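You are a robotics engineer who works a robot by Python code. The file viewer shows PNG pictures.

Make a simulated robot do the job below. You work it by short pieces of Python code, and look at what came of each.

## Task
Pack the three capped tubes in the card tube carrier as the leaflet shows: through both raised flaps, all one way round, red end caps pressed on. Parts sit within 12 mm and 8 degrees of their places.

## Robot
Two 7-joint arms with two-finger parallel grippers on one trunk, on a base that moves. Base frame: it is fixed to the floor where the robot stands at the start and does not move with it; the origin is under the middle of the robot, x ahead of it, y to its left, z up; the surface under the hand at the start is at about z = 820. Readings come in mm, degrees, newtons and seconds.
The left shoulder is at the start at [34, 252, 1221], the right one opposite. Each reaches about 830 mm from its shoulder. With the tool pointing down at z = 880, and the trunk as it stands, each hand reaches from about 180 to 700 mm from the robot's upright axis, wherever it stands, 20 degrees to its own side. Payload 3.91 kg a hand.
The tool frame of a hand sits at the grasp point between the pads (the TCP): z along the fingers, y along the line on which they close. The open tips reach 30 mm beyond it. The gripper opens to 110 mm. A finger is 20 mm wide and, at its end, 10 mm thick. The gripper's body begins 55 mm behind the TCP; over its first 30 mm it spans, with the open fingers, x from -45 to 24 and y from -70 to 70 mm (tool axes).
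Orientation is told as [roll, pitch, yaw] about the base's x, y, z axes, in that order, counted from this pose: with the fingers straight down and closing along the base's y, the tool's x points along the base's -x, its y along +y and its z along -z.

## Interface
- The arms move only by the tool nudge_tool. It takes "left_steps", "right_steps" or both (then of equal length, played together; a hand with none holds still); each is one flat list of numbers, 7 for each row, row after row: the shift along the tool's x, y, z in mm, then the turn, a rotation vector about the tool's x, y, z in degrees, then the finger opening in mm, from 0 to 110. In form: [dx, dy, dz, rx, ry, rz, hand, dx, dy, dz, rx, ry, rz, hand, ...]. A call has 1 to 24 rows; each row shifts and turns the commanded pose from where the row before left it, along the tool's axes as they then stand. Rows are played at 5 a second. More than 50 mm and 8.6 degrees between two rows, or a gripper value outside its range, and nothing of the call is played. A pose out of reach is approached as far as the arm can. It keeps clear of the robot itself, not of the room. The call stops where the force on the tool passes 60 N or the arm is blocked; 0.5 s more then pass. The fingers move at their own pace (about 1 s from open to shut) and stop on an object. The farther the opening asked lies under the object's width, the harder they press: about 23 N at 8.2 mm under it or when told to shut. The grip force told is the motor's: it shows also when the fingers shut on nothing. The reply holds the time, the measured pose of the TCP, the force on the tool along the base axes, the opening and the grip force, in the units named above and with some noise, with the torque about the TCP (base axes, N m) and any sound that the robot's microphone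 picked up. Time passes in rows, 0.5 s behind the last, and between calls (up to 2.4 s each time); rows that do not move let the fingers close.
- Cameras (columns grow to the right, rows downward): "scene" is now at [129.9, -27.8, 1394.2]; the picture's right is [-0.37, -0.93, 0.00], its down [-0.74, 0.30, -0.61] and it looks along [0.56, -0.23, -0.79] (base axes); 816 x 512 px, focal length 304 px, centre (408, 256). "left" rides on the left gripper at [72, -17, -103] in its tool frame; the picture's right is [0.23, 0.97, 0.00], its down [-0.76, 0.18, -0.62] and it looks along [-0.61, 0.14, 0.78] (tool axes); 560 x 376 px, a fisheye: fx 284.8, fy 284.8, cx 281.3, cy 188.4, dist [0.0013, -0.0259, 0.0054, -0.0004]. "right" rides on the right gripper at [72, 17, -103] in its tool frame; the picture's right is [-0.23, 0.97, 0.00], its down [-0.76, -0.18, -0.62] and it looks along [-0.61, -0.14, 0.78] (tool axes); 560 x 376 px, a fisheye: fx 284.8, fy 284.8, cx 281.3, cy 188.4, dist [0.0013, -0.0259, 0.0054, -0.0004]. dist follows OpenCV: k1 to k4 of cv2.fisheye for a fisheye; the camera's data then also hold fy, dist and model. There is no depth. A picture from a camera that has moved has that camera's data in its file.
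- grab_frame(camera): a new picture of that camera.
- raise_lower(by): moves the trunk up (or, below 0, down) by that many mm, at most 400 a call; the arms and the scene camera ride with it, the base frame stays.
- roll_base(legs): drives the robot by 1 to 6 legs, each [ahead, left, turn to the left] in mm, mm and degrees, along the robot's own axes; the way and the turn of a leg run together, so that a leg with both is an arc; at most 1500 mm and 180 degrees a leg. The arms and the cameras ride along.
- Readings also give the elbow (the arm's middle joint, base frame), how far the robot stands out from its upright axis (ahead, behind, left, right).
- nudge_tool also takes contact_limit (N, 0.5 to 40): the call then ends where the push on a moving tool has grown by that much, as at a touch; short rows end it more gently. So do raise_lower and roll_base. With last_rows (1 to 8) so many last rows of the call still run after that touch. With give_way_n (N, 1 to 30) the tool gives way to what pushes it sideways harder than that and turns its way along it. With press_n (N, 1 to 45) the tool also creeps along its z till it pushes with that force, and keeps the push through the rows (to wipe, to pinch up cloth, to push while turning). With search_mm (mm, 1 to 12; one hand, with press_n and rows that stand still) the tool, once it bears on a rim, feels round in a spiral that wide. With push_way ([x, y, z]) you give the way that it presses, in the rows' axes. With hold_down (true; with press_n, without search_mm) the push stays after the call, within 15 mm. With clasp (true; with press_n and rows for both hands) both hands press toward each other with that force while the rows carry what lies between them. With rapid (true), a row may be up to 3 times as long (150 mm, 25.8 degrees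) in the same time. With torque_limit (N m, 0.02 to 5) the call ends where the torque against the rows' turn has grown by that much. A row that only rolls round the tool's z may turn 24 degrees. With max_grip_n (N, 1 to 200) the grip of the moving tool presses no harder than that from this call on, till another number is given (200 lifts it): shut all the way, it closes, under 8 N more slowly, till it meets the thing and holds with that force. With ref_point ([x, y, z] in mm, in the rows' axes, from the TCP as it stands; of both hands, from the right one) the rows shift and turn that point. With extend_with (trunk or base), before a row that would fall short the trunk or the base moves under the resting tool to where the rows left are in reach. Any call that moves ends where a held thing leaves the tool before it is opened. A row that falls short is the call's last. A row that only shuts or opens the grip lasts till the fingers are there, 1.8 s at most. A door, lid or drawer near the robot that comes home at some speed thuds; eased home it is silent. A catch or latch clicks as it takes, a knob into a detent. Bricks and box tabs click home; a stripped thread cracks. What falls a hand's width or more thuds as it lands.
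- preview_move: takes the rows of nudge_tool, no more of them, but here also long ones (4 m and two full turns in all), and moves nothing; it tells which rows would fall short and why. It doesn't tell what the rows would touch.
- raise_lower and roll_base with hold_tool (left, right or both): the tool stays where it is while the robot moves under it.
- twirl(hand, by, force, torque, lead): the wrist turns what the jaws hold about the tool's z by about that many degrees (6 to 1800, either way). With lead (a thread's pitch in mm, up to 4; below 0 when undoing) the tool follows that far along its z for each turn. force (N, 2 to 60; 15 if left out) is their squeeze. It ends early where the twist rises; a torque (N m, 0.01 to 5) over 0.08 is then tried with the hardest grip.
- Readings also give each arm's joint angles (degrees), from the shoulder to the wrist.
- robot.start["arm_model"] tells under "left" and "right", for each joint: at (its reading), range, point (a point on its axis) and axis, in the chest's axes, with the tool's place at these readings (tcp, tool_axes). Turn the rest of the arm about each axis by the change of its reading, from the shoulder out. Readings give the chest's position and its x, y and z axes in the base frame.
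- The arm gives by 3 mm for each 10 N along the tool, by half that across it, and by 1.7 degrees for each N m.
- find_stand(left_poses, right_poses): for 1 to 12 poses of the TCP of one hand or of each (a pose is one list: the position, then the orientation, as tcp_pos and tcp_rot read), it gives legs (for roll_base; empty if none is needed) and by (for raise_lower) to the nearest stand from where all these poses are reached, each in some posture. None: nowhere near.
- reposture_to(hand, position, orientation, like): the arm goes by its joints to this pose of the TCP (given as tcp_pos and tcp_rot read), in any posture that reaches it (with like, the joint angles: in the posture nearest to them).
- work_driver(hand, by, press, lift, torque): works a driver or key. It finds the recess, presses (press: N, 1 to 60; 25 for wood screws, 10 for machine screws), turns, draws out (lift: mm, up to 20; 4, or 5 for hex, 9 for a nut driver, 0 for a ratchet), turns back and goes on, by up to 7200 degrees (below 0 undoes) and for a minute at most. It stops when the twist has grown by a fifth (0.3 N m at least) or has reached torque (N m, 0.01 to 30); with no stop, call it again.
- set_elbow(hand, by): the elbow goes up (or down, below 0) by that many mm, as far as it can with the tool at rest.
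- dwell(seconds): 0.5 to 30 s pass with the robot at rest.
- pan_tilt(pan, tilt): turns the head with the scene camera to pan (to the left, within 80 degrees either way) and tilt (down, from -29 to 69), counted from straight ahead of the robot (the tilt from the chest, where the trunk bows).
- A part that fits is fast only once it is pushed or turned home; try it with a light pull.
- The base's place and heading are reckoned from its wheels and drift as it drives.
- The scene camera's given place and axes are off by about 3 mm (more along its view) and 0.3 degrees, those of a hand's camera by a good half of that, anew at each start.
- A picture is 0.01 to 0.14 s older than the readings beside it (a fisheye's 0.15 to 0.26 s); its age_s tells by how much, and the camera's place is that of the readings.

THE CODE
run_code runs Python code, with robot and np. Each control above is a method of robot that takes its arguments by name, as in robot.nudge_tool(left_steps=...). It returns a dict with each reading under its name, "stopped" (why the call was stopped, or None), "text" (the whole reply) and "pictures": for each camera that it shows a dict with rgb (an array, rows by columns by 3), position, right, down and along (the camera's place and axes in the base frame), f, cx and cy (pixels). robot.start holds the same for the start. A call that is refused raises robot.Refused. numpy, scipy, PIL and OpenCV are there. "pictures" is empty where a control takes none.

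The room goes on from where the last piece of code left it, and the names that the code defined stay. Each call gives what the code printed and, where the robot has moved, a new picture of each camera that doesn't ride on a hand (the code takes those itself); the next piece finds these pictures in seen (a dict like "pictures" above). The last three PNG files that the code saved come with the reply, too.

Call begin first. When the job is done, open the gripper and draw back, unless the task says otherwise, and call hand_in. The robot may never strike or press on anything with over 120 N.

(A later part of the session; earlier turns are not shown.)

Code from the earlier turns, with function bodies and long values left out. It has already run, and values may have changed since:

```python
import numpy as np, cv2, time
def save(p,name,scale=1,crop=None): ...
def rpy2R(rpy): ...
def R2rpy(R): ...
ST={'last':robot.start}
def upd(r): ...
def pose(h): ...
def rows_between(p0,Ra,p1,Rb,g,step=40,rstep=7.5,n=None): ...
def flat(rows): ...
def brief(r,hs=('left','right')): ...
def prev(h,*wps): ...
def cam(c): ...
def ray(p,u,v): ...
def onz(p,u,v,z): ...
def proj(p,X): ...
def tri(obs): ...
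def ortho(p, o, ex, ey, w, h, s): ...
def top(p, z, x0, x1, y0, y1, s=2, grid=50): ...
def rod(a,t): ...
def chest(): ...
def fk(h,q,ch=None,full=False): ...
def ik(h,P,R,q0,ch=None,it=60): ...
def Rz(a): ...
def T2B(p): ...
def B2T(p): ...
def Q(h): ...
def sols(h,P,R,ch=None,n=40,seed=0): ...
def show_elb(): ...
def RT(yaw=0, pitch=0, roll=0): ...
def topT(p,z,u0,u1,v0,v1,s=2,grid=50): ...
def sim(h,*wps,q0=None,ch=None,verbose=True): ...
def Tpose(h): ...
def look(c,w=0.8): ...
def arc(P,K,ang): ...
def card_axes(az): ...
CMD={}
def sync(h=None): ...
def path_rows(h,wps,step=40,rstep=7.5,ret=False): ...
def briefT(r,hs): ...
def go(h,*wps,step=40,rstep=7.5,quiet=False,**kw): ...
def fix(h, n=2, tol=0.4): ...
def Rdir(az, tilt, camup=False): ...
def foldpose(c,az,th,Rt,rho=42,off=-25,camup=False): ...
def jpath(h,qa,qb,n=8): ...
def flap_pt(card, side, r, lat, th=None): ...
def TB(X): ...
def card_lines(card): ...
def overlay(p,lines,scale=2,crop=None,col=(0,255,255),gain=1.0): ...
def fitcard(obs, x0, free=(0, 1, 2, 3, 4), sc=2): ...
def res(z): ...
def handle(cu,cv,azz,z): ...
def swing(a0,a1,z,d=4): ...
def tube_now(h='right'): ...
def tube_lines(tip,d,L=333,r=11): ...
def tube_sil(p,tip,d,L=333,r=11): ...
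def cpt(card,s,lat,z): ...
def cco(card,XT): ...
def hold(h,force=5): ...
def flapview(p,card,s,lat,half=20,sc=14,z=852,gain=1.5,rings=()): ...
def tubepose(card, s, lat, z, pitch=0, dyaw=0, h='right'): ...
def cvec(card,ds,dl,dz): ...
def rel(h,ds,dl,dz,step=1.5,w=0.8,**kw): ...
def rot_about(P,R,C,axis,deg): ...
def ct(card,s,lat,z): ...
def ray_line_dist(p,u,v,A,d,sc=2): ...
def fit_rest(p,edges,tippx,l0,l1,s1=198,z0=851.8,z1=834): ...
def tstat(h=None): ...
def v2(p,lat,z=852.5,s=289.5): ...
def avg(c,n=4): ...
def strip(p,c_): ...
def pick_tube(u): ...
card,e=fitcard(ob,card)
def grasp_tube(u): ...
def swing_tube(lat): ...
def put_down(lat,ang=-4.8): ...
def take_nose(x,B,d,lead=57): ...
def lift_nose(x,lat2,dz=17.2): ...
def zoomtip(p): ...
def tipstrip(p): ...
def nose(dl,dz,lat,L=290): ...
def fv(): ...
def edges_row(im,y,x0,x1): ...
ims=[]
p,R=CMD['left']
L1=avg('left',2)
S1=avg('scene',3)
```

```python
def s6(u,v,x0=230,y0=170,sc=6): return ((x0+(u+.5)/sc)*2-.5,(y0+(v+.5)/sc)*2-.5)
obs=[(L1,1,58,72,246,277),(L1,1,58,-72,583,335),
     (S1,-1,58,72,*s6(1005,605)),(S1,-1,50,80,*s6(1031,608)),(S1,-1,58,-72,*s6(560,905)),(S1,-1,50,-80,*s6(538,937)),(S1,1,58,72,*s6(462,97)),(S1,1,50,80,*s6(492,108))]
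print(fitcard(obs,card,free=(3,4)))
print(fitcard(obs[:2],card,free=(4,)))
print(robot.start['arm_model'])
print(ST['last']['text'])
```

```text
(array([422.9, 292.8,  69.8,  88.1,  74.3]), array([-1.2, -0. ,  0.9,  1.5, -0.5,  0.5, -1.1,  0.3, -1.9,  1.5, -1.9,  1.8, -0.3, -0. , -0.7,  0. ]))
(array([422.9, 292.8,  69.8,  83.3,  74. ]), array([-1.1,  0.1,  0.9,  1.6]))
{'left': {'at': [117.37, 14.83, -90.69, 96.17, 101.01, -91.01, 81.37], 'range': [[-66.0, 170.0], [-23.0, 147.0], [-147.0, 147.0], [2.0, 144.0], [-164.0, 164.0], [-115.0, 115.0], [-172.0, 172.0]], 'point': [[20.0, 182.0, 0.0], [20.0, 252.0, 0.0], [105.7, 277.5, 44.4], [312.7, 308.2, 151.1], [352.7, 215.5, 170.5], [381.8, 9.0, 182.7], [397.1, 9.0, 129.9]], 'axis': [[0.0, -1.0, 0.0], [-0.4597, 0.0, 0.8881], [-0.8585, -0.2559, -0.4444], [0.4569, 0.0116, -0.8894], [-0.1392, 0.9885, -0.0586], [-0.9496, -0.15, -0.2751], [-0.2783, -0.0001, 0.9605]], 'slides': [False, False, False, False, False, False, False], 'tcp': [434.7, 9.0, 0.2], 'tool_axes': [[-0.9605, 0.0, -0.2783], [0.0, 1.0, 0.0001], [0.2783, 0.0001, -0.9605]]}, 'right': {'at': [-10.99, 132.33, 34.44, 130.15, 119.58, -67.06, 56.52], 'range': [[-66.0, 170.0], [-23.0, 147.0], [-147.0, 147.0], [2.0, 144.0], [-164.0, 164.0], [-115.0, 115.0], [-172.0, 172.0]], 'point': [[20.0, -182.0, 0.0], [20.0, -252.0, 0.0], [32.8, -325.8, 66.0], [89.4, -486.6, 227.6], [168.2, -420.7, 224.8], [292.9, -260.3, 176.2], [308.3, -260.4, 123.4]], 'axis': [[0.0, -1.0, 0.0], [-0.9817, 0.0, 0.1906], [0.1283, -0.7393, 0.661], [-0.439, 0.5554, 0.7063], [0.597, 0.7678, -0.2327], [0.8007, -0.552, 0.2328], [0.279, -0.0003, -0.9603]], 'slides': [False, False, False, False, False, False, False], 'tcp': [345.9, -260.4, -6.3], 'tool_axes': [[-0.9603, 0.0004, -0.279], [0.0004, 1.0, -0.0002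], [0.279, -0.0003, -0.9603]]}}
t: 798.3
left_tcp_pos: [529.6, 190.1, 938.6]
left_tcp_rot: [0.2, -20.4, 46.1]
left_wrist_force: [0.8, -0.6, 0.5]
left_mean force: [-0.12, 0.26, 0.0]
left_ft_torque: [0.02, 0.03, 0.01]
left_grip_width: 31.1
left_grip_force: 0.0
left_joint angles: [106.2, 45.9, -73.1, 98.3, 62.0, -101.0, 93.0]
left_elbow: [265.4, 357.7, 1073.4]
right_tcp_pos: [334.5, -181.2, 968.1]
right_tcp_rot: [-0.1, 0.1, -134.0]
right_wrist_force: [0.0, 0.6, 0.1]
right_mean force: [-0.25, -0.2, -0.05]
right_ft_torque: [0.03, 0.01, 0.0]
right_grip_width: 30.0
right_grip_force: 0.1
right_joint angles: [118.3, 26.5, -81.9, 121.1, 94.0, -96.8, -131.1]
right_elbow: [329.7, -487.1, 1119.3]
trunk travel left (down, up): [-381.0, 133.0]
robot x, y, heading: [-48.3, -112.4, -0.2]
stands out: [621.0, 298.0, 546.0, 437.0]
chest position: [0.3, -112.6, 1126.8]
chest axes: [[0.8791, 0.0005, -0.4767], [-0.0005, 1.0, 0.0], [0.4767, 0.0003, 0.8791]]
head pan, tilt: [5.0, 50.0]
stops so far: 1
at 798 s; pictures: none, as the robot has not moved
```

```python
card=np.array([422.9,292.8,69.8,88.1,74.3])
Pg=cpt(card,147,0.8,864)
W=[(cpt(card,147,0.8,930),RT(69.8)),(Pg,RT(69.8)),(T2B([445,278,876]),RT(69.8)),(T2B([445,278,876]),RT(-15)),(T2B([445,278,876]),RT(-100)),(T2B([462,275,864]),RT(-100))]
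q=sim('left',*W)
print('caps left')
for (u,v,az) in ((705,155,0),(706,357,16)):
    for tilt in (45,55):
        R=Rdir(az,tilt); P=T2B([u,v,828])-R@np.array([5,0,25.])
        sim('left',(T2B([450,280,980]),RT(10,-20)),(P,R),verbose=False); print(u,v,tilt,end=' '); sim('left',(P,R),q0=sim('left',(T2B([450,280,980]),RT(10,-20)),verbose=False))
print('right')
q1=sim('right',(T2B([400,-200,980]),RT(200,20)))
for (u,v,az) in ((487,-353,45),(487,-353,70),(705,155,0),(705,155,15),(680,180,15)):
    R=Rdir(az,45,True); P=T2B([u,v,828])-R@np.array([-5,0,25.]); print(u,v,az,end=' '); sim('right',(P,R),q0=q1)
print('press')
q2=sim('right',(T2B([400,-200,980]),RT(170,0)),(T2B([400,-100,950]),RT(80,-45)),q0=q1)
for lat in (-50,0,50):
    R=Rdir(80,45); P=T2B([432+lat,100-lat*.17,851])-R@np.array([-5,0,25.]); sim('right',(P,R),q0=q2)
```

```text
ok [ 103.9   36.   -68.1   91.2   78.2 -103.2   97.3] elbow [ 143.9  406.5 1056. ] wrist [ 424.1  293.9 1120. ] elbow vmax 427
ok [ 98.1  36.1 -70.8  90.   73.6 -96.6  96. ] elbow [ 136.7  403.2 1027.1] wrist [ 424.1  293.9 1054. ] elbow vmax 405
ok [100.1  31.8 -70.9  86.2  73.7 -97.8  96.4] elbow [ 158.9  389.1 1032.6] wrist [ 445.  278. 1066.] elbow vmax 396
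ok [103.9  32.7 -76.8  86.2  77.4 -94.3  12.5] elbow [ 159.3  393.8 1049.6] wrist [ 444.9  278.  1066. ] elbow vmax 394
ok [106.9  33.2 -81.4  86.2  80.2 -91.6 -71.9] elbow [ 159.9  396.4 1062.7] wrist [ 445.  278. 1066.] elbow vmax 396
ok [106.4  30.1 -81.9  81.2  79.4 -90.3 -73.7] elbow [ 173.3  384.5 1058. ] wrist [ 461.8  274.9 1054. ] elbow vmax 391
caps left
705 155 45 ok [100.4   0.3 -78.9  46.4  48.  -44.3  31. ] elbow [ 261.5  239.  1019.4] wrist [556.4 155.  983.5] elbow vmax 412
705 155 55 ok [104.4  -9.1 -76.2  27.3  60.9 -50.7  15. ] elbow [ 281.3  189.  1045.2] wrist [ 585.7  155.  1007. ] elbow vmax 410
706 357 45 FAIL [104.6  -2.3 -69.9  10.7  61.6 -35.2   7.7] elbow [ 272.5  228.7 1047.8] wrist [561.7 315.6 983.6] elbow vmax 415
706 357 55 FAIL [ 109.2    6.8 -100.7   29.    85.7  -44.1   20.1] elbow [ 255.6  277.7 1057.8] wrist [553.7 316.2 987.5] elbow vmax 414
right
FAIL [ 106.4   56.1  -63.6  142.    83.3 -105.6  -94.4] elbow [ 459.3 -480.5 1086.8] wrist [ 388.5 -192.5 1172.4] elbow vmax -344
487 -353 45 FAIL [  72.3  110.9  -87.4  137.8   13.4  -12.5 -116.5] elbow [ 239.1 -644.6 1183.8] wrist [ 381.9 -458.   983.7] elbow vmax -517
487 -353 70 FAIL [   8.7  125.2  -43.7  125.9   60.5   27.4 -168. ] elbow [ 352.9 -552.6 1274.7] wrist [ 436.1 -492.6  983.6] elbow vmax -525
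705 155 0 ok [ 103.6  -12.1  -85.3   29.4   31.4  -66.9 -101. ] elbow [ 406.7 -109.4 1037.8] wrist [556.3 155.  983.5] elbow vmax -109
705 155 15 ok [ 101.8   -0.5  -83.5   48.1   31.1  -63.1 -109.6] elbow [ 443.2 -165.6 1025.4] wrist [561.3 116.5 983.5] elbow vmax -166
680 180 15 ok [ 102.1   -4.5  -84.8   46.5   30.9  -64.6 -107.2] elbow [ 431.2 -145.4 1027. ] wrist [536.3 141.5 983.5] elbow vmax -145
press
ok [ 104.5   58.1  -62.2  140.9   97.8 -105.7  -63.9] elbow [ 453.  -491.3 1083. ] wrist [ 399.8 -199.9 1170. ] elbow vmax -480
FAIL [ 73.7  60.  -48.3 142.   68.  -63.6  16.2] elbow [ 410.9 -519.4 1000.8] wrist [ 407.5 -222.  1083.3] elbow vmax -496
ok [ 73.2  23.5 -66.4 122.9  34.6 -71.5  26.9] elbow [ 419.5 -330.   901. ] wrist [354.9 -44.7 999.6] elbow vmax -330
ok [ 74.8  27.3 -63.1 118.   41.6 -66.5  20.2] elbow [ 429.4 -348.9  914.6] wrist [404.9 -53.2 999.6] elbow vmax -349
ok [ 76.7  30.  -60.6 111.7  48.8 -62.4  12.5] elbow [ 437.5 -361.3  927.6] wrist [454.9 -61.7 999.6] elbow vmax -361
at 798 s; pictures: none, as the robot has not moved
```

```python
go('left',(cpt(card,147,0.8,925),RT(69.8),33),step=12,rstep=4); upd(robot.dwell(seconds=1))
La=avg('left',2)
tip=ct(card,314,0.8,850.8); a,n=card_axes(card[2]); d=np.r_[a,0]
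save(overlay(La,card_lines(card)+tube_sil(La,tip,d),gain=1.3),'l.png')
```

```text
t=800.4 stopped=None
 left T pos [423.5 295.1 923.7] rot [ 0.3  0.3 69.8] F(T) [-0.5  1.1  0.3] Tq [-0.02, 0.03, -0.01] w 33.2 gf 0.2 elbow [ 147.2  410.6 1052.5]
at 801 s; pictures: scene, l.png
```

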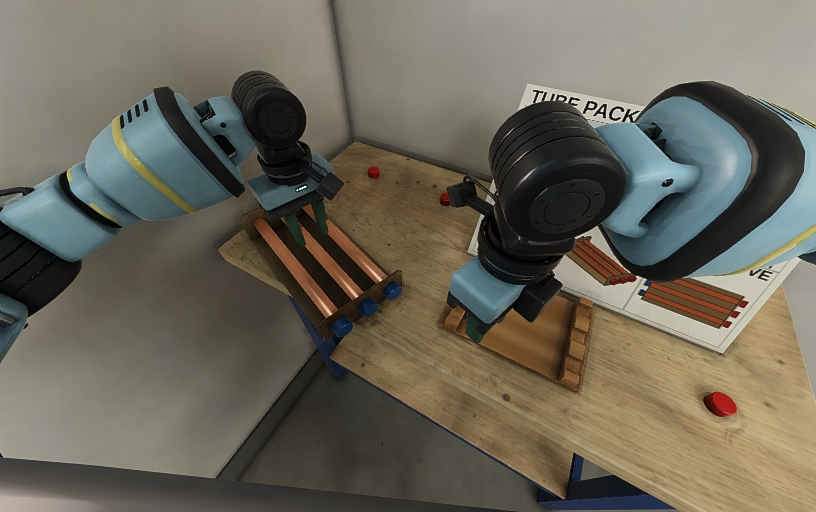

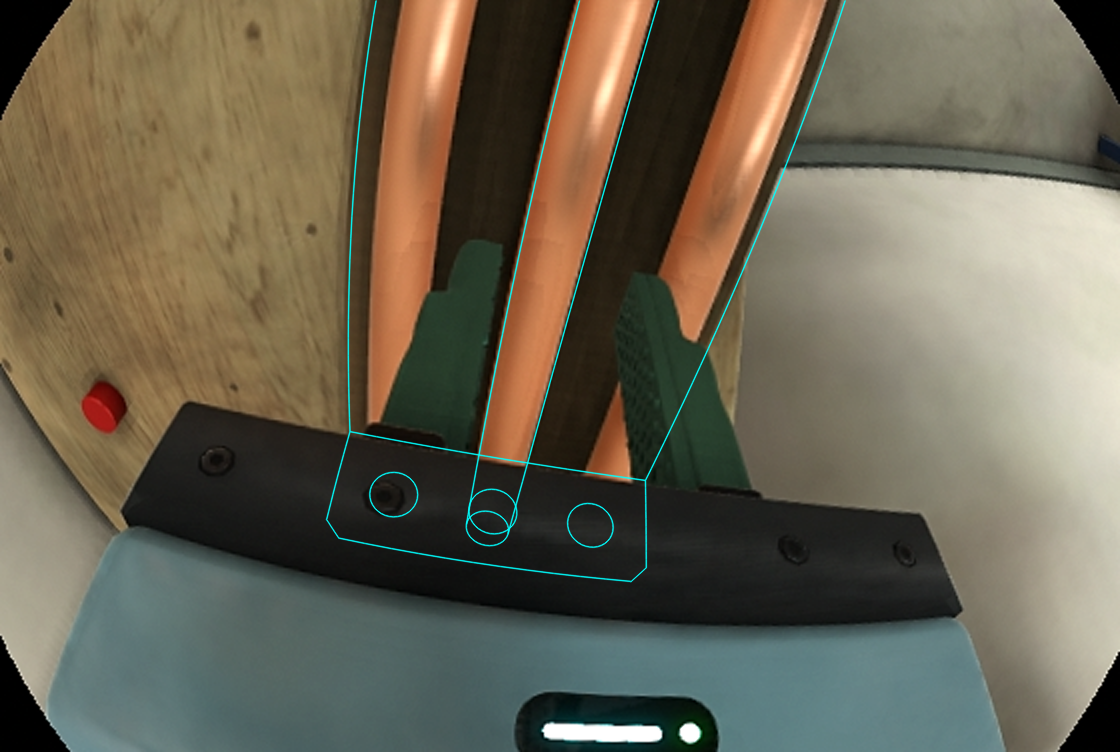

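```python
go('left',(cpt(card,147,1.5,895),RT(69.8)),step=5,quiet=True); upd(robot.dwell(seconds=.6))
r=go('left',(cpt(card,147,1.5,863),RT(69.8)),step=2.5,contact_limit=3); upd(robot.dwell(seconds=.6))
if not r['stopped']:
    go('left',(None,None,0),quiet=True); upd(robot.dwell(seconds=1)); briefT(ST['last'],('left',))
    rel('left',0,0,12,step=1); briefT(ST['last'],('left',))
La=avg('left',2); save(overlay(La,card_lines(card),gain=1.3),'l.png')
save(overlay(avg('scene',2),card_lines(card),scale=6,crop=(230,170,420,360),gain=1.3),'s.png')
```

```text
t=806.7 stopped=None
 left T pos [424.7 294.9 860.7] rot [ 0.3  0.3 69.8] F(T) [-0.5  1.2 -0.7] Tq [0.0, -0.01, -0.02] w 33.2 gf 0.1 elbow [ 138.5  405.5 1028.2]
t=808.9 stopped=None
 left T pos [424.6 294.8 860.6] rot [ 0.3  0.3 69.8] F(T) [-0.6  1.1  0. ] Tq [-0.01, -0.03, 0.01] w 21.6 gf 22.9 elbow [ 138.5  405.5 1028.2]
t=812.3 stopped=None
 left T pos [425.3 294.2 871.9] rot [ 0.3  0.1 69.8] F(T) [ 0.2 -0.  -6.8] Tq [0.05, -0.1, 0.01] w 21.6 gf 22.8 elbow [ 138.3  404.3 1029. ]
at 812 s; pictures: scene, l.png, s.png
```

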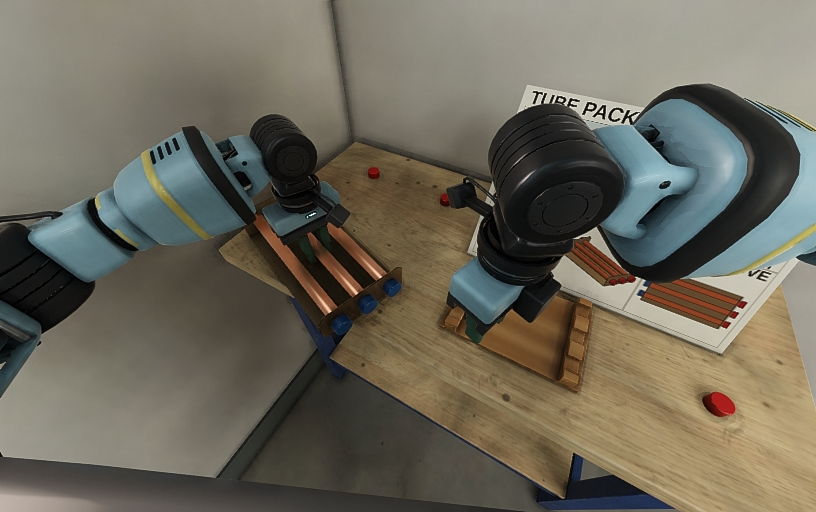

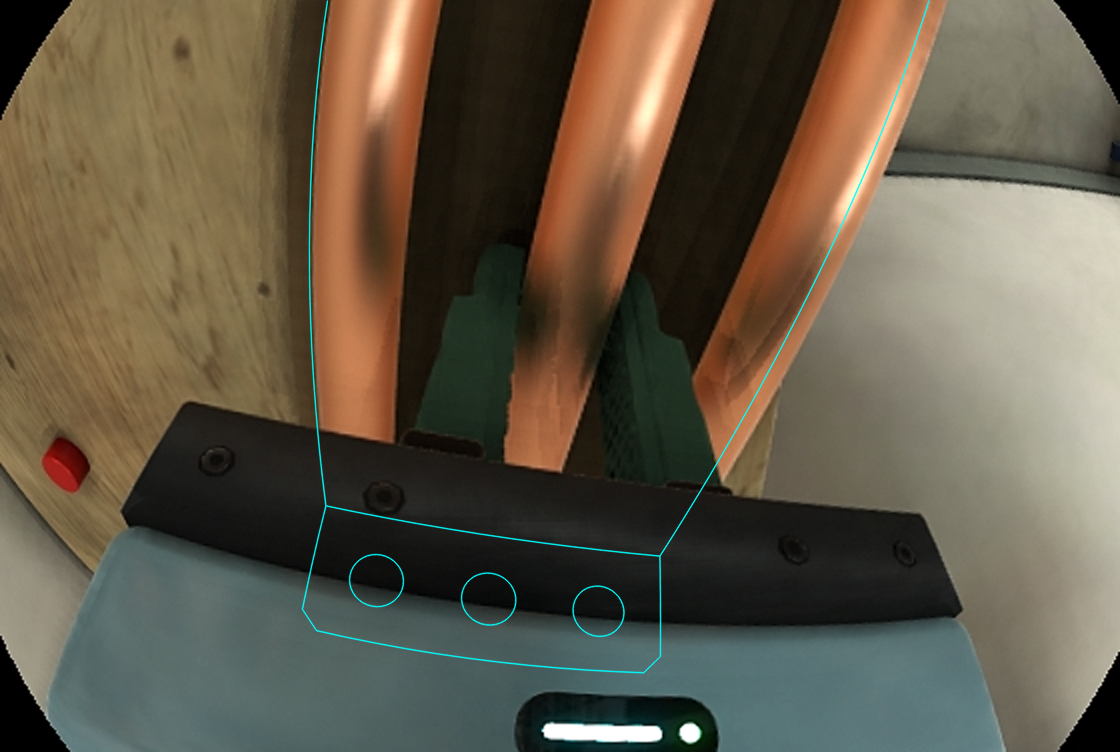

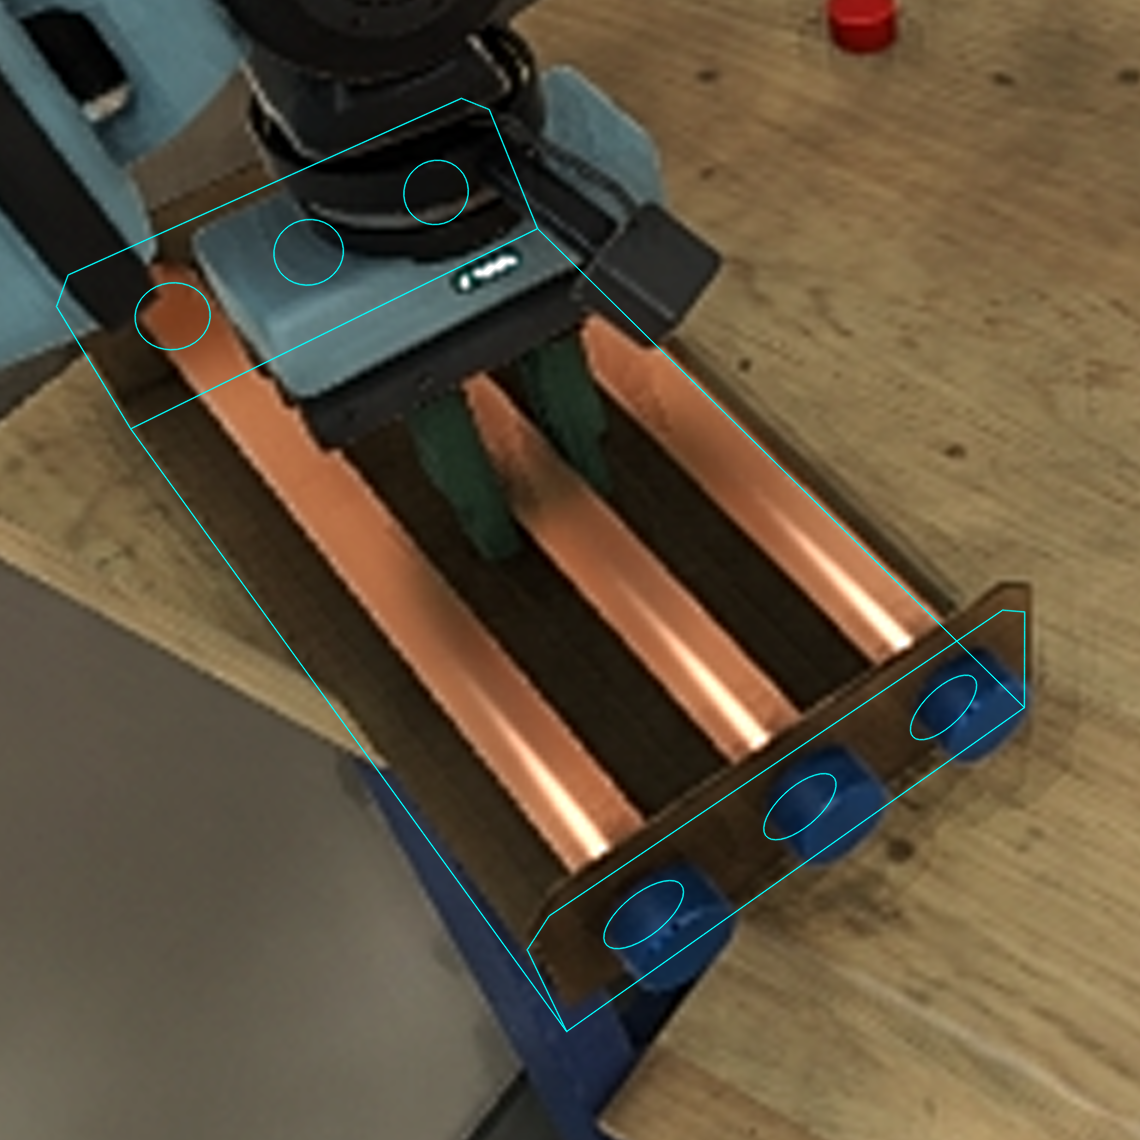

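```python
go('left',(T2B([445,278,879]),RT(69.8)),step=2,quiet=True)
r=go('left',(T2B([445,278,879]),RT(25)),rstep=2.2); upd(robot.dwell(seconds=.6))
save(overlay(cam('scene'),[],scale=4,crop=(190,130,480,380),gain=1.3),'s0.png')
if not r['stopped']:
    go('left',(T2B([445,278,879]),RT(-15)),rstep=2.2); upd(robot.dwell(seconds=.6))
save(overlay(cam('scene'),[],scale=4,crop=(190,130,480,380),gain=1.3),'s.png')
```

```text
t=820.0 stopped=None
 left T pos [445.  277.2 876.3] rot [-0.1  0.5 25.3] F(T) [-0.2 -1.2 -6.1] Tq [-0.01, -0.09, -0.01] w 21.6 gf 23.2 elbow [ 159.7  391.3 1043.3]
t=825.0 stopped=None
 left T pos [444.7 277.6 876.1] rot [ -0.2   0.2 -14.9] F(T) [-0.3  0.3 -6.3] Tq [-0.06, -0.07, 0.03] w 21.6 gf 22.8 elbow [ 160.4  391.8 1050.7]
at 826 s; pictures: scene, s0.png, s.png
```

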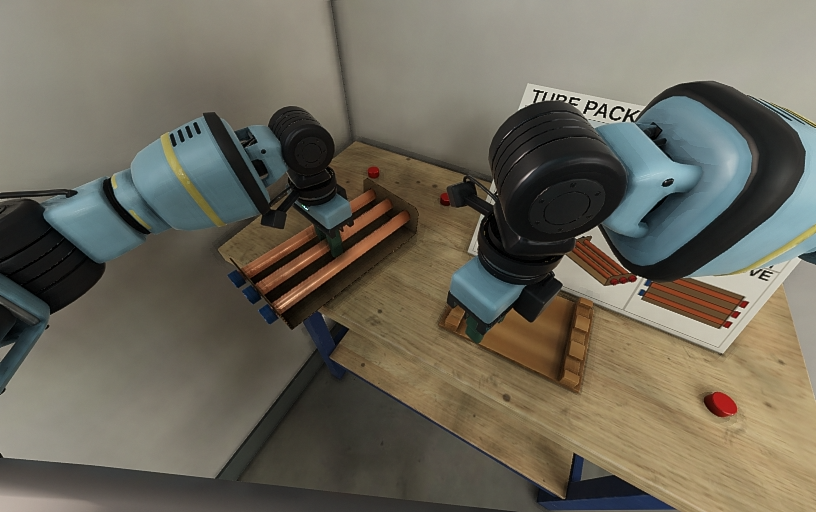

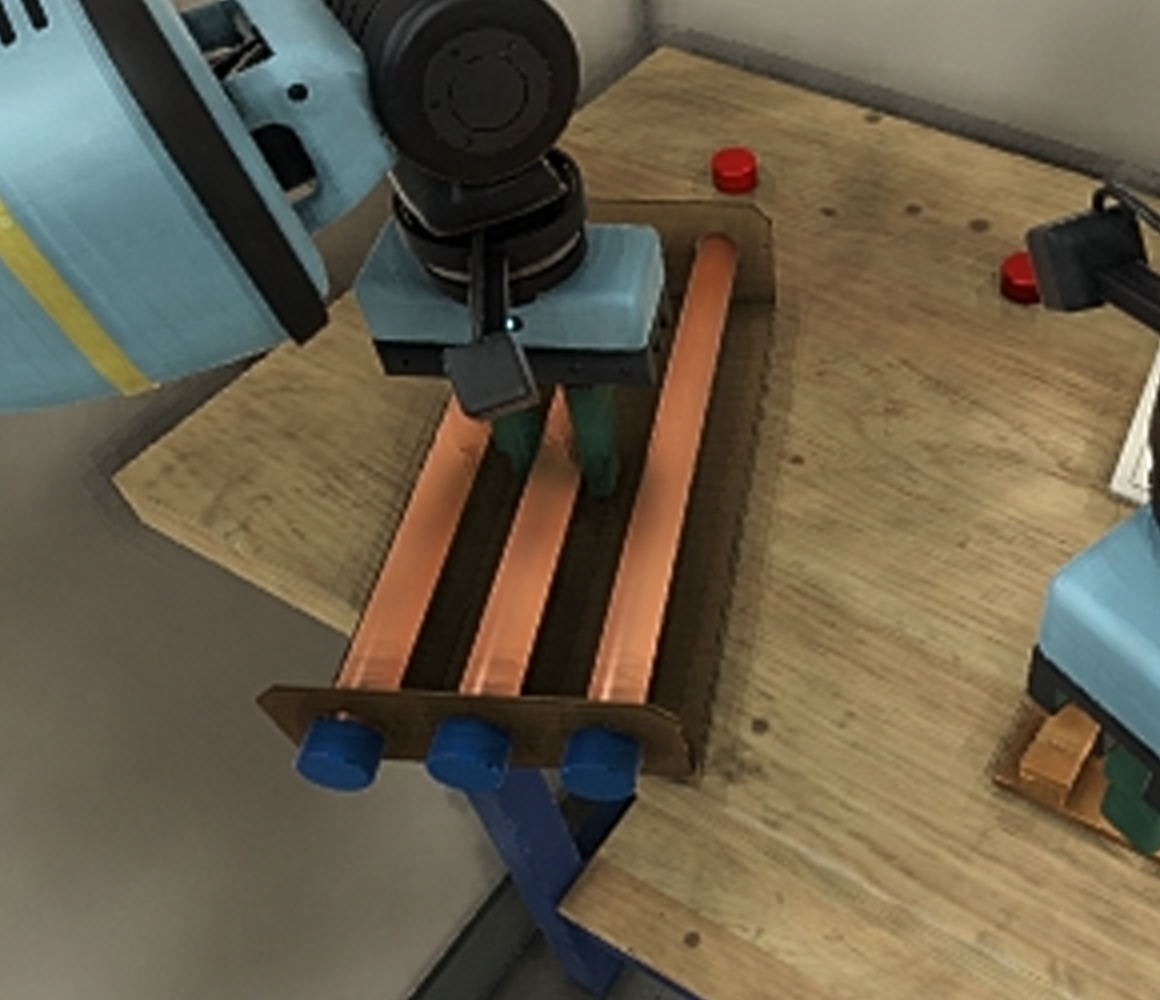

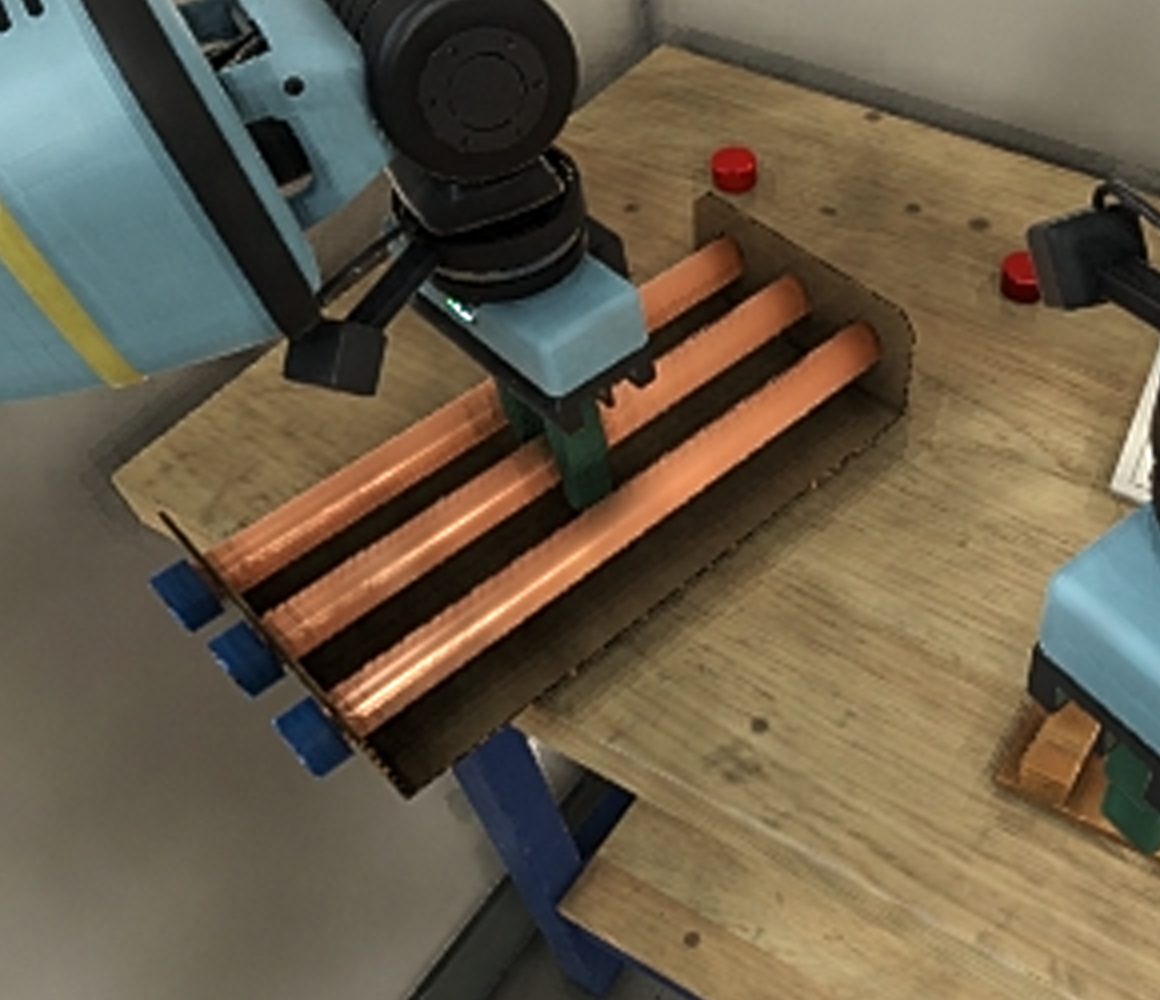

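```python
r=go('left',(T2B([445,278,879]),RT(-60)),rstep=2.2,quiet=True)
if not r['stopped']: r=go('left',(T2B([463,275,879]),RT(-100)),rstep=2.0,step=2)
upd(robot.dwell(seconds=.8))
save(overlay(cam('scene'),[],scale=4,crop=(190,130,480,380),gain=1.3),'s0.png')
if not r['stopped']:
    go('left',(T2B([463,275,864]),RT(-100)),step=0.8); upd(robot.dwell(seconds=1)); briefT(ST['last'],('left',)); print(ST['last']['left_mean force'])
save(overlay(cam('scene'),[],scale=4,crop=(190,130,480,380),gain=1.3),'s.png')
```

```text
t=834.5 stopped=None
 left T pos [463.6 275.1 875.8] rot [ -0.3  -0.5 -99.9] F(T) [-0.3 -0.6 -6.4] Tq [-0.07, 0.09, -0.01] w 21.6 gf 23.2 elbow [ 173.4  384.2 1061.1]
t=839.1 stopped=None
 left T pos [462.  276.1 862.9] rot [ -0.2  -0.2 -99.8] F(T) [ 0.7 -0.5 -2.3] Tq [0.07, -0.04, 0.0] w 21.6 gf 23.2 elbow [ 174.4  384.7 1055.5]
t=840.1 stopped=None
 left T pos [462.  276.1 862.8] rot [ -0.2  -0.2 -99.7] F(T) [ 0.9  0.1 -2.4] Tq [0.01, -0.02, 0.02] w 21.6 gf 23.2 elbow [ 174.4  384.7 1055.5]
[0.3, 0.01, -2.57]
at 840 s; pictures: scene, s0.png, s.png
```

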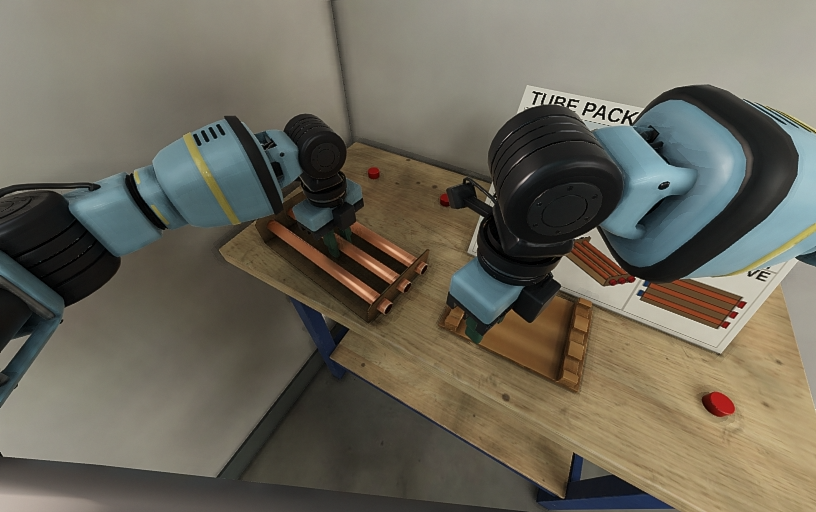

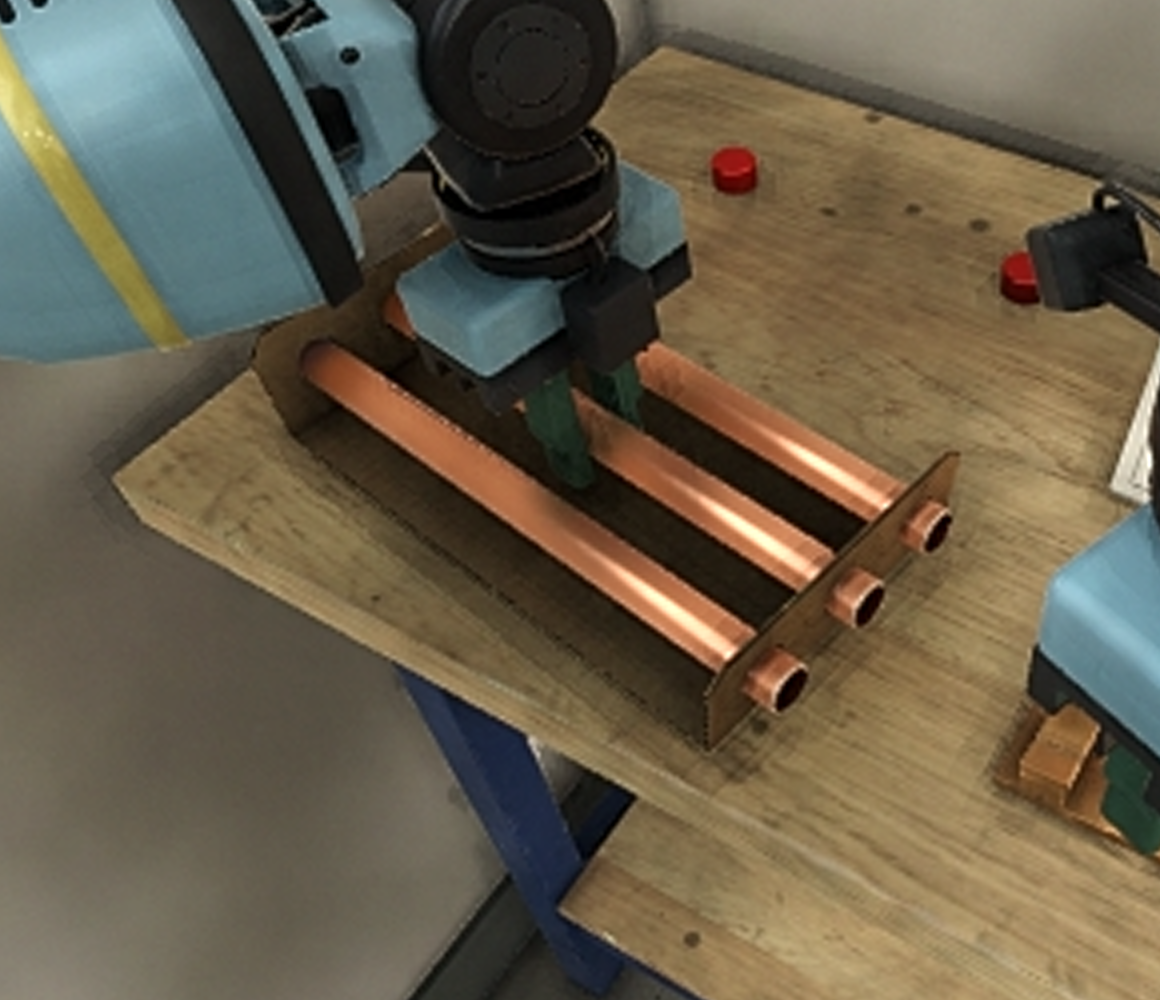

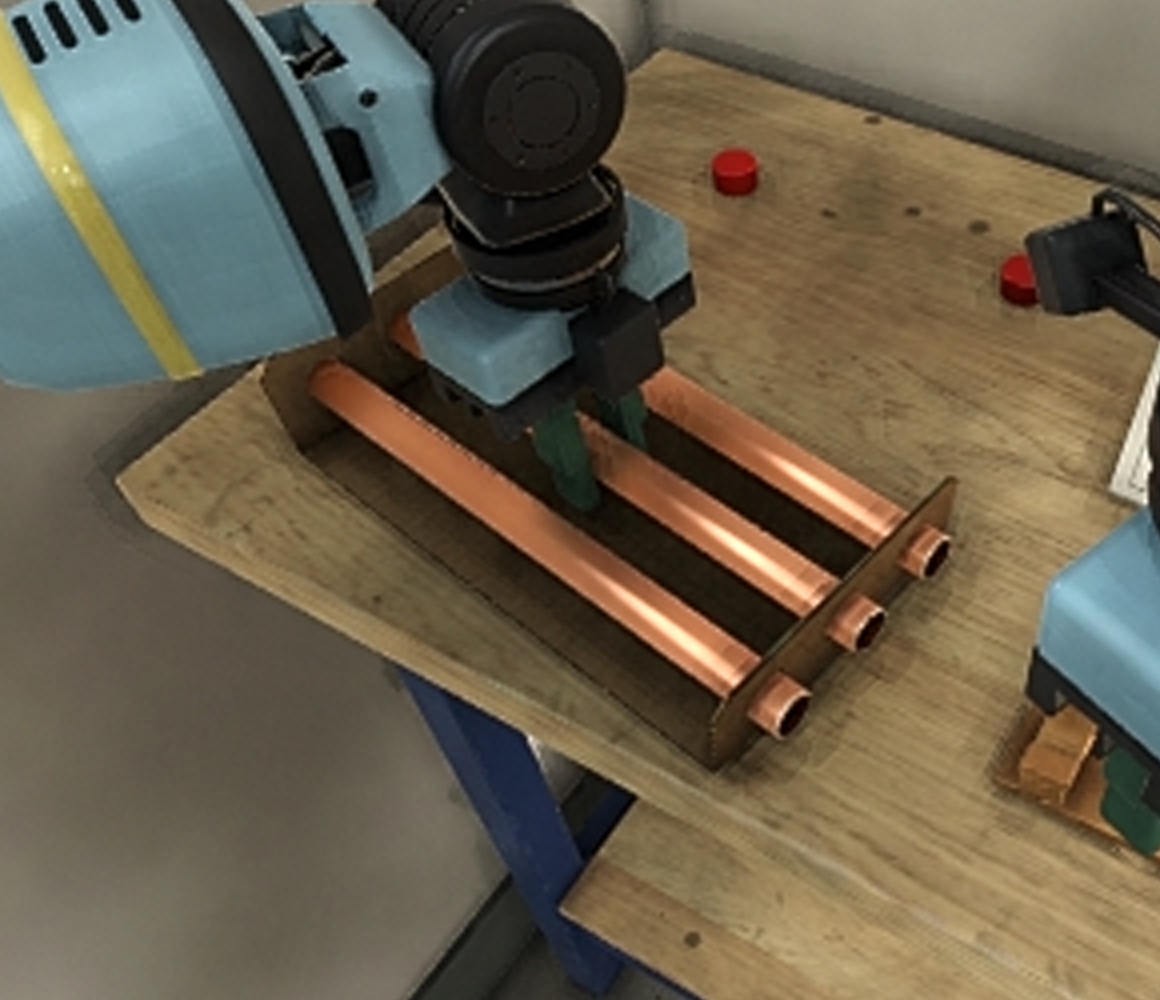

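```python
rel('left',0,0,-1.8,step=0.6); print(ST['last']['left_mean force'])
go('left',(None,None,33),quiet=True); upd(robot.dwell(seconds=1))
rel('left',0,0,70,step=5)
card=np.array([463.5,276.5,260,88,78.])
La=avg('left',2); S1=avg('scene',3)
save(overlay(La,card_lines(card),gain=1.3),'l.png')
save(overlay(S1,card_lines(card),scale=6,crop=(240,170,450,340),gain=1.3),'s.png')
```

```text
[0.27, 0.38, -0.09]
at 848 s; pictures: scene, l.png, s.png
```

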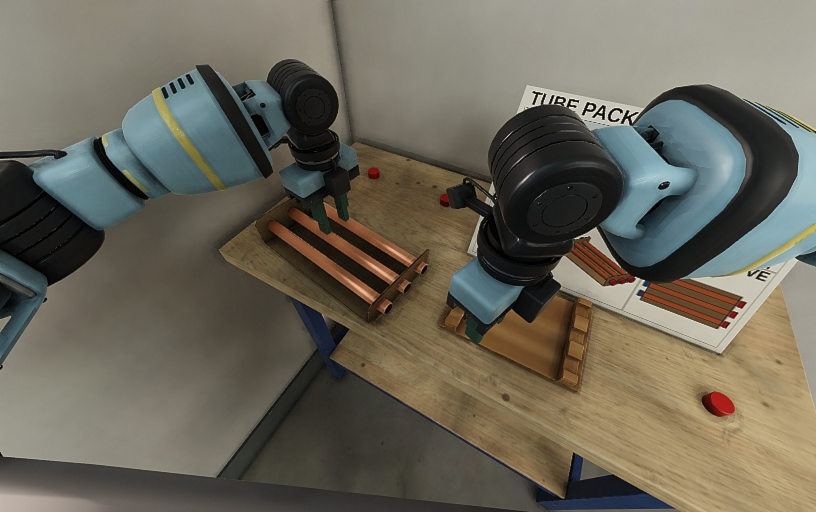

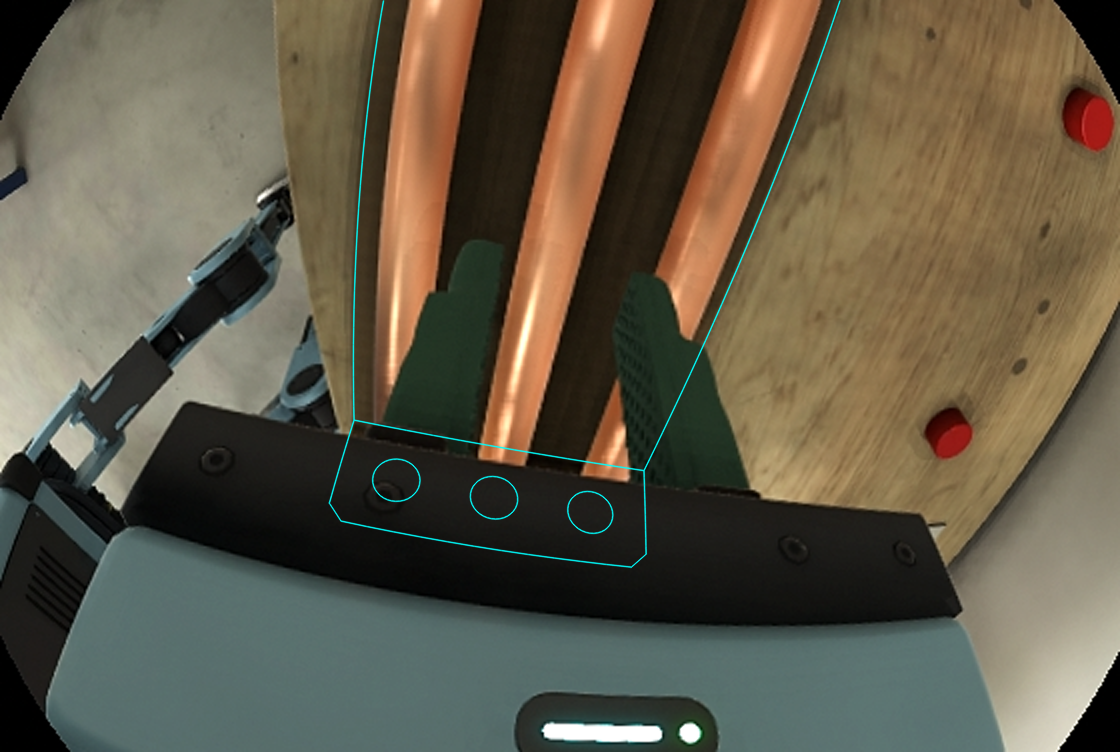

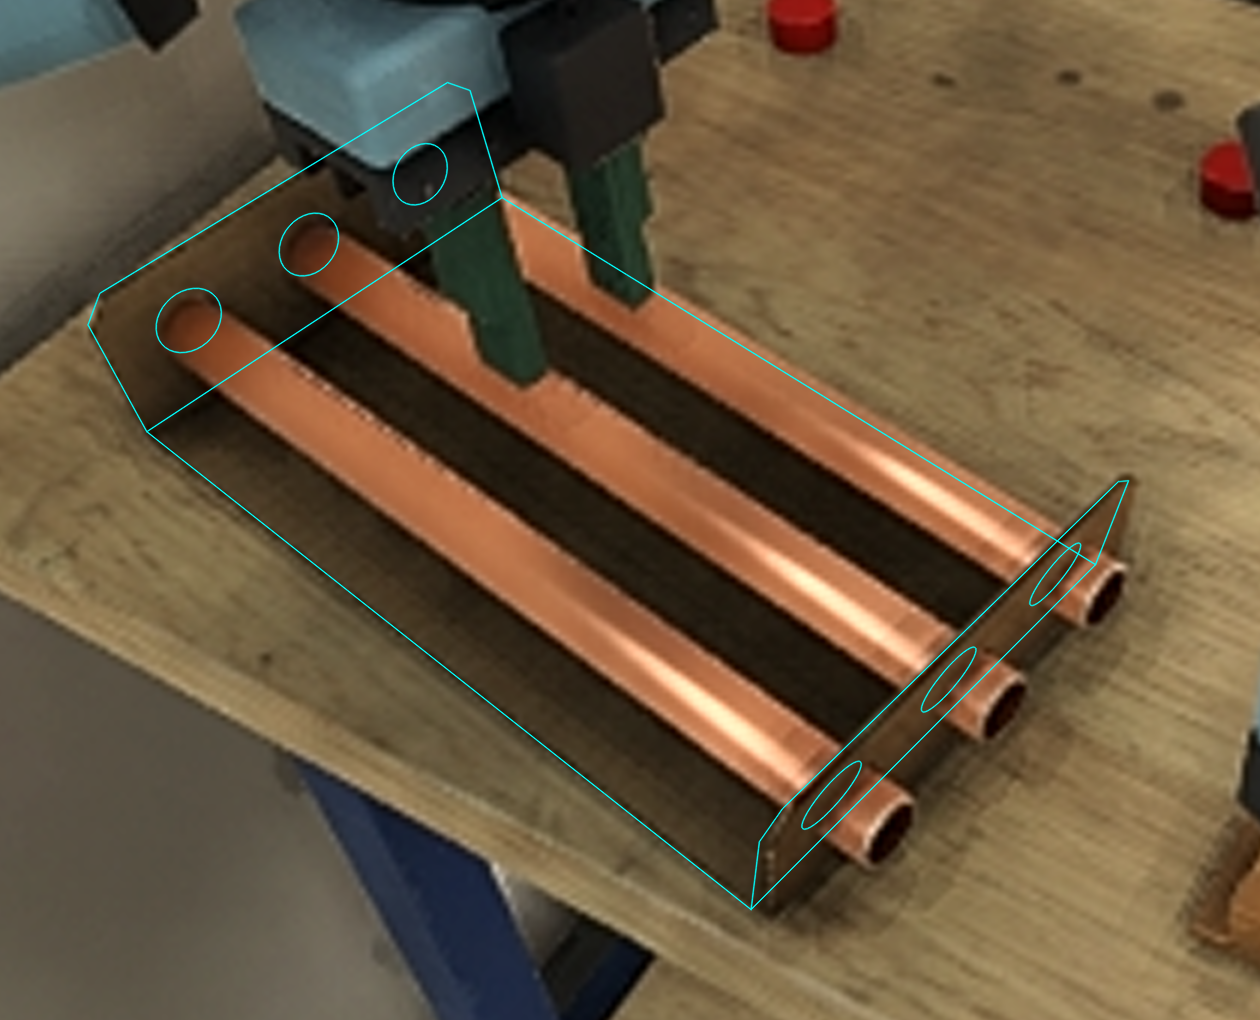

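```python
def redblobs(p,minA=20):
    im=p['rgb'].astype(int); m=((im[...,0]>70)&(im[...,0]>2.6*im[...,1])&(im[...,0]>2.2*im[...,2])).astype(np.uint8)
    n,lab,st,c=cv2.connectedComponentsWithStats(m); return [(c[i],st[i]) for i in range(1,n) if st[i,4]>=minA]
for p in (La,S1):
    for c,st in redblobs(p): print(np.round(c,1),st,B2T(onz(p,*c,828)))
def cappose(u,v,az,tilt,z=828.3,off=(-4,0,24.5)):
    R=RT(az+180,90-tilt); return T2B([u,v,z])-R@np.array(off,float),R
print(np.abs(RT(196,45)-Rdir(16,45,True)).max())
for tilt in (35,40,45):
    P,R=cappose(706,357,16,tilt)
    sim('left',(T2B([520,290,980]),RT(-164,10)),(P+[0,0,70],R),(P,R))
P,R=cappose(706,357,16,38)
prev('left',(T2B([520,290,980]),RT(-164,10)),(P+[0,0,70],R),(P,R))
```

```text
[545.7  61.4] [534  48  23  27 447] [717.2 360.7 828. ]
[476.2 220. ] [467 212  19  17 225] [712.6 151.3 828. ]
[373.2 171.6] [368 168  11   9  76] [720.2 365.7 828. ]
[444.1 197.6] [440 194   8   8  47] [714.  163.2 828. ]
[630.6 278.3] [628 276   6   6  24] [ 669.1 -236.8  828. ]
[612.6 281.3] [610 279   6   6  26] [ 645.5 -208.4  828. ]
[621.7 280. ] [619 278   6   5  26] [ 656.9 -222.6  828. ]
[741.1 304.1] [738 302   7   6  29] [ 701.5 -408.7  828. ]
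[732.9 314.2] [730 312   7   6  27] [ 670.6 -393.9  828. ]
[724.9 324.1] [722 322   7   5  26] [ 642.  -380.2  828. ]
[719.9 403.5] [706 392  28  24 454] [ 492.2 -361.7  828. ]
9.71445146547012e-17
ok [ 117.4   25.9  -79.4   73.2   79.9  -91.7 -141.8] elbow [ 197.1  371.1 1118.3] wrist [ 488.3  280.9 1167.1] elbow vmax 384
ok [ 106.4   15.   -82.    46.7   46.   -37.5 -139.5] elbow [ 232.1  319.1 1054.1] wrist [ 539.2  309.2 1024.6] elbow vmax 369
ok [ 101.    10.6  -83.1   37.    44.   -29.1 -139.7] elbow [ 238.4  294.1 1022.2] wrist [539.2 309.1 954.6] elbow vmax 309
ok [ 117.4   25.9  -79.4   73.2   79.9  -91.7 -141.8] elbow [ 197.1  371.1 1118.3] wrist [ 488.3  280.9 1167.1] elbow vmax 384
ok [ 108.    12.1  -81.    40.8   54.5  -41.  -148.3] elbow [ 242.6  305.5 1062.9] wrist [ 550.4  312.3 1039.2] elbow vmax 367
ok [ 102.5    7.2  -81.5   30.2   54.8  -32.5 -151.7] elbow [ 249.9  277.8 1031.2] wrist [550.4 312.3 969.2] elbow vmax 295
ok [ 117.4   25.9  -79.4   73.2   79.9  -91.7 -141.8] elbow [ 197.1  371.1 1118.3] wrist [ 488.3  280.9 1167.1] elbow vmax 384
ok [ 109.6    7.6  -79.4   31.5   61.9  -44.6 -157.9] elbow [ 256.6  283.3 1072.7] wrist [ 562.9  315.9 1052.8] elbow vmax 365
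FAIL [ 105.1   -1.3  -80.5   12.4   70.4  -34.5 -170. ] elbow [ 271.8  233.4 1046.8] wrist [562.4 315.8 982.8] elbow vmax 270
every row is in reach
at 848 s; pictures: scene
```

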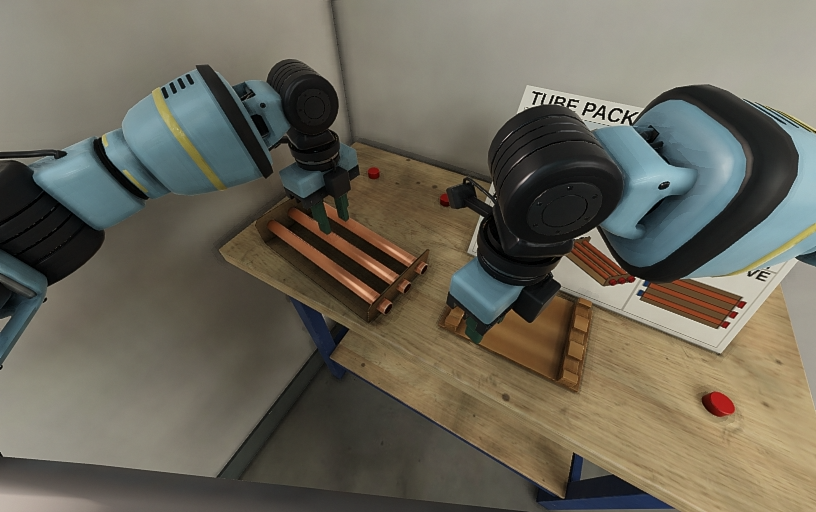

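```python
Rv=RT(-100,12)
W=[(cpt(card,40,0,935),Rv)]
sim('left',*W); print(B2T(W[0][0]+Rv@np.array([72,-17,-103.])))
go('left',*W,step=12,rstep=4); upd(robot.dwell(seconds=1))
LB=avg('left',3); save(overlay(LB,card_lines(card),gain=1.4,scale=4,crop=(130,0,450,230)),'l.png')
```

```text
ok [114.3  31.8 -82.3  71.6  73.  -95.2 -85.7] elbow [ 171.4  393.8 1100.9] wrist [ 475.   341.5 1120.9] elbow vmax 394
[ 473.6  431.6 1050.7]
t=850.2 stopped=None
 left T pos [482.  380.7 933.1] rot [ -0.1  11.5 -99.7] F(T) [-1.6  0.2  0.4] Tq [0.01, -0.01, -0.01] w 32.6 gf 0.1 elbow [ 172.7  394.4 1098.3]
at 851 s; pictures: scene, l.png
```

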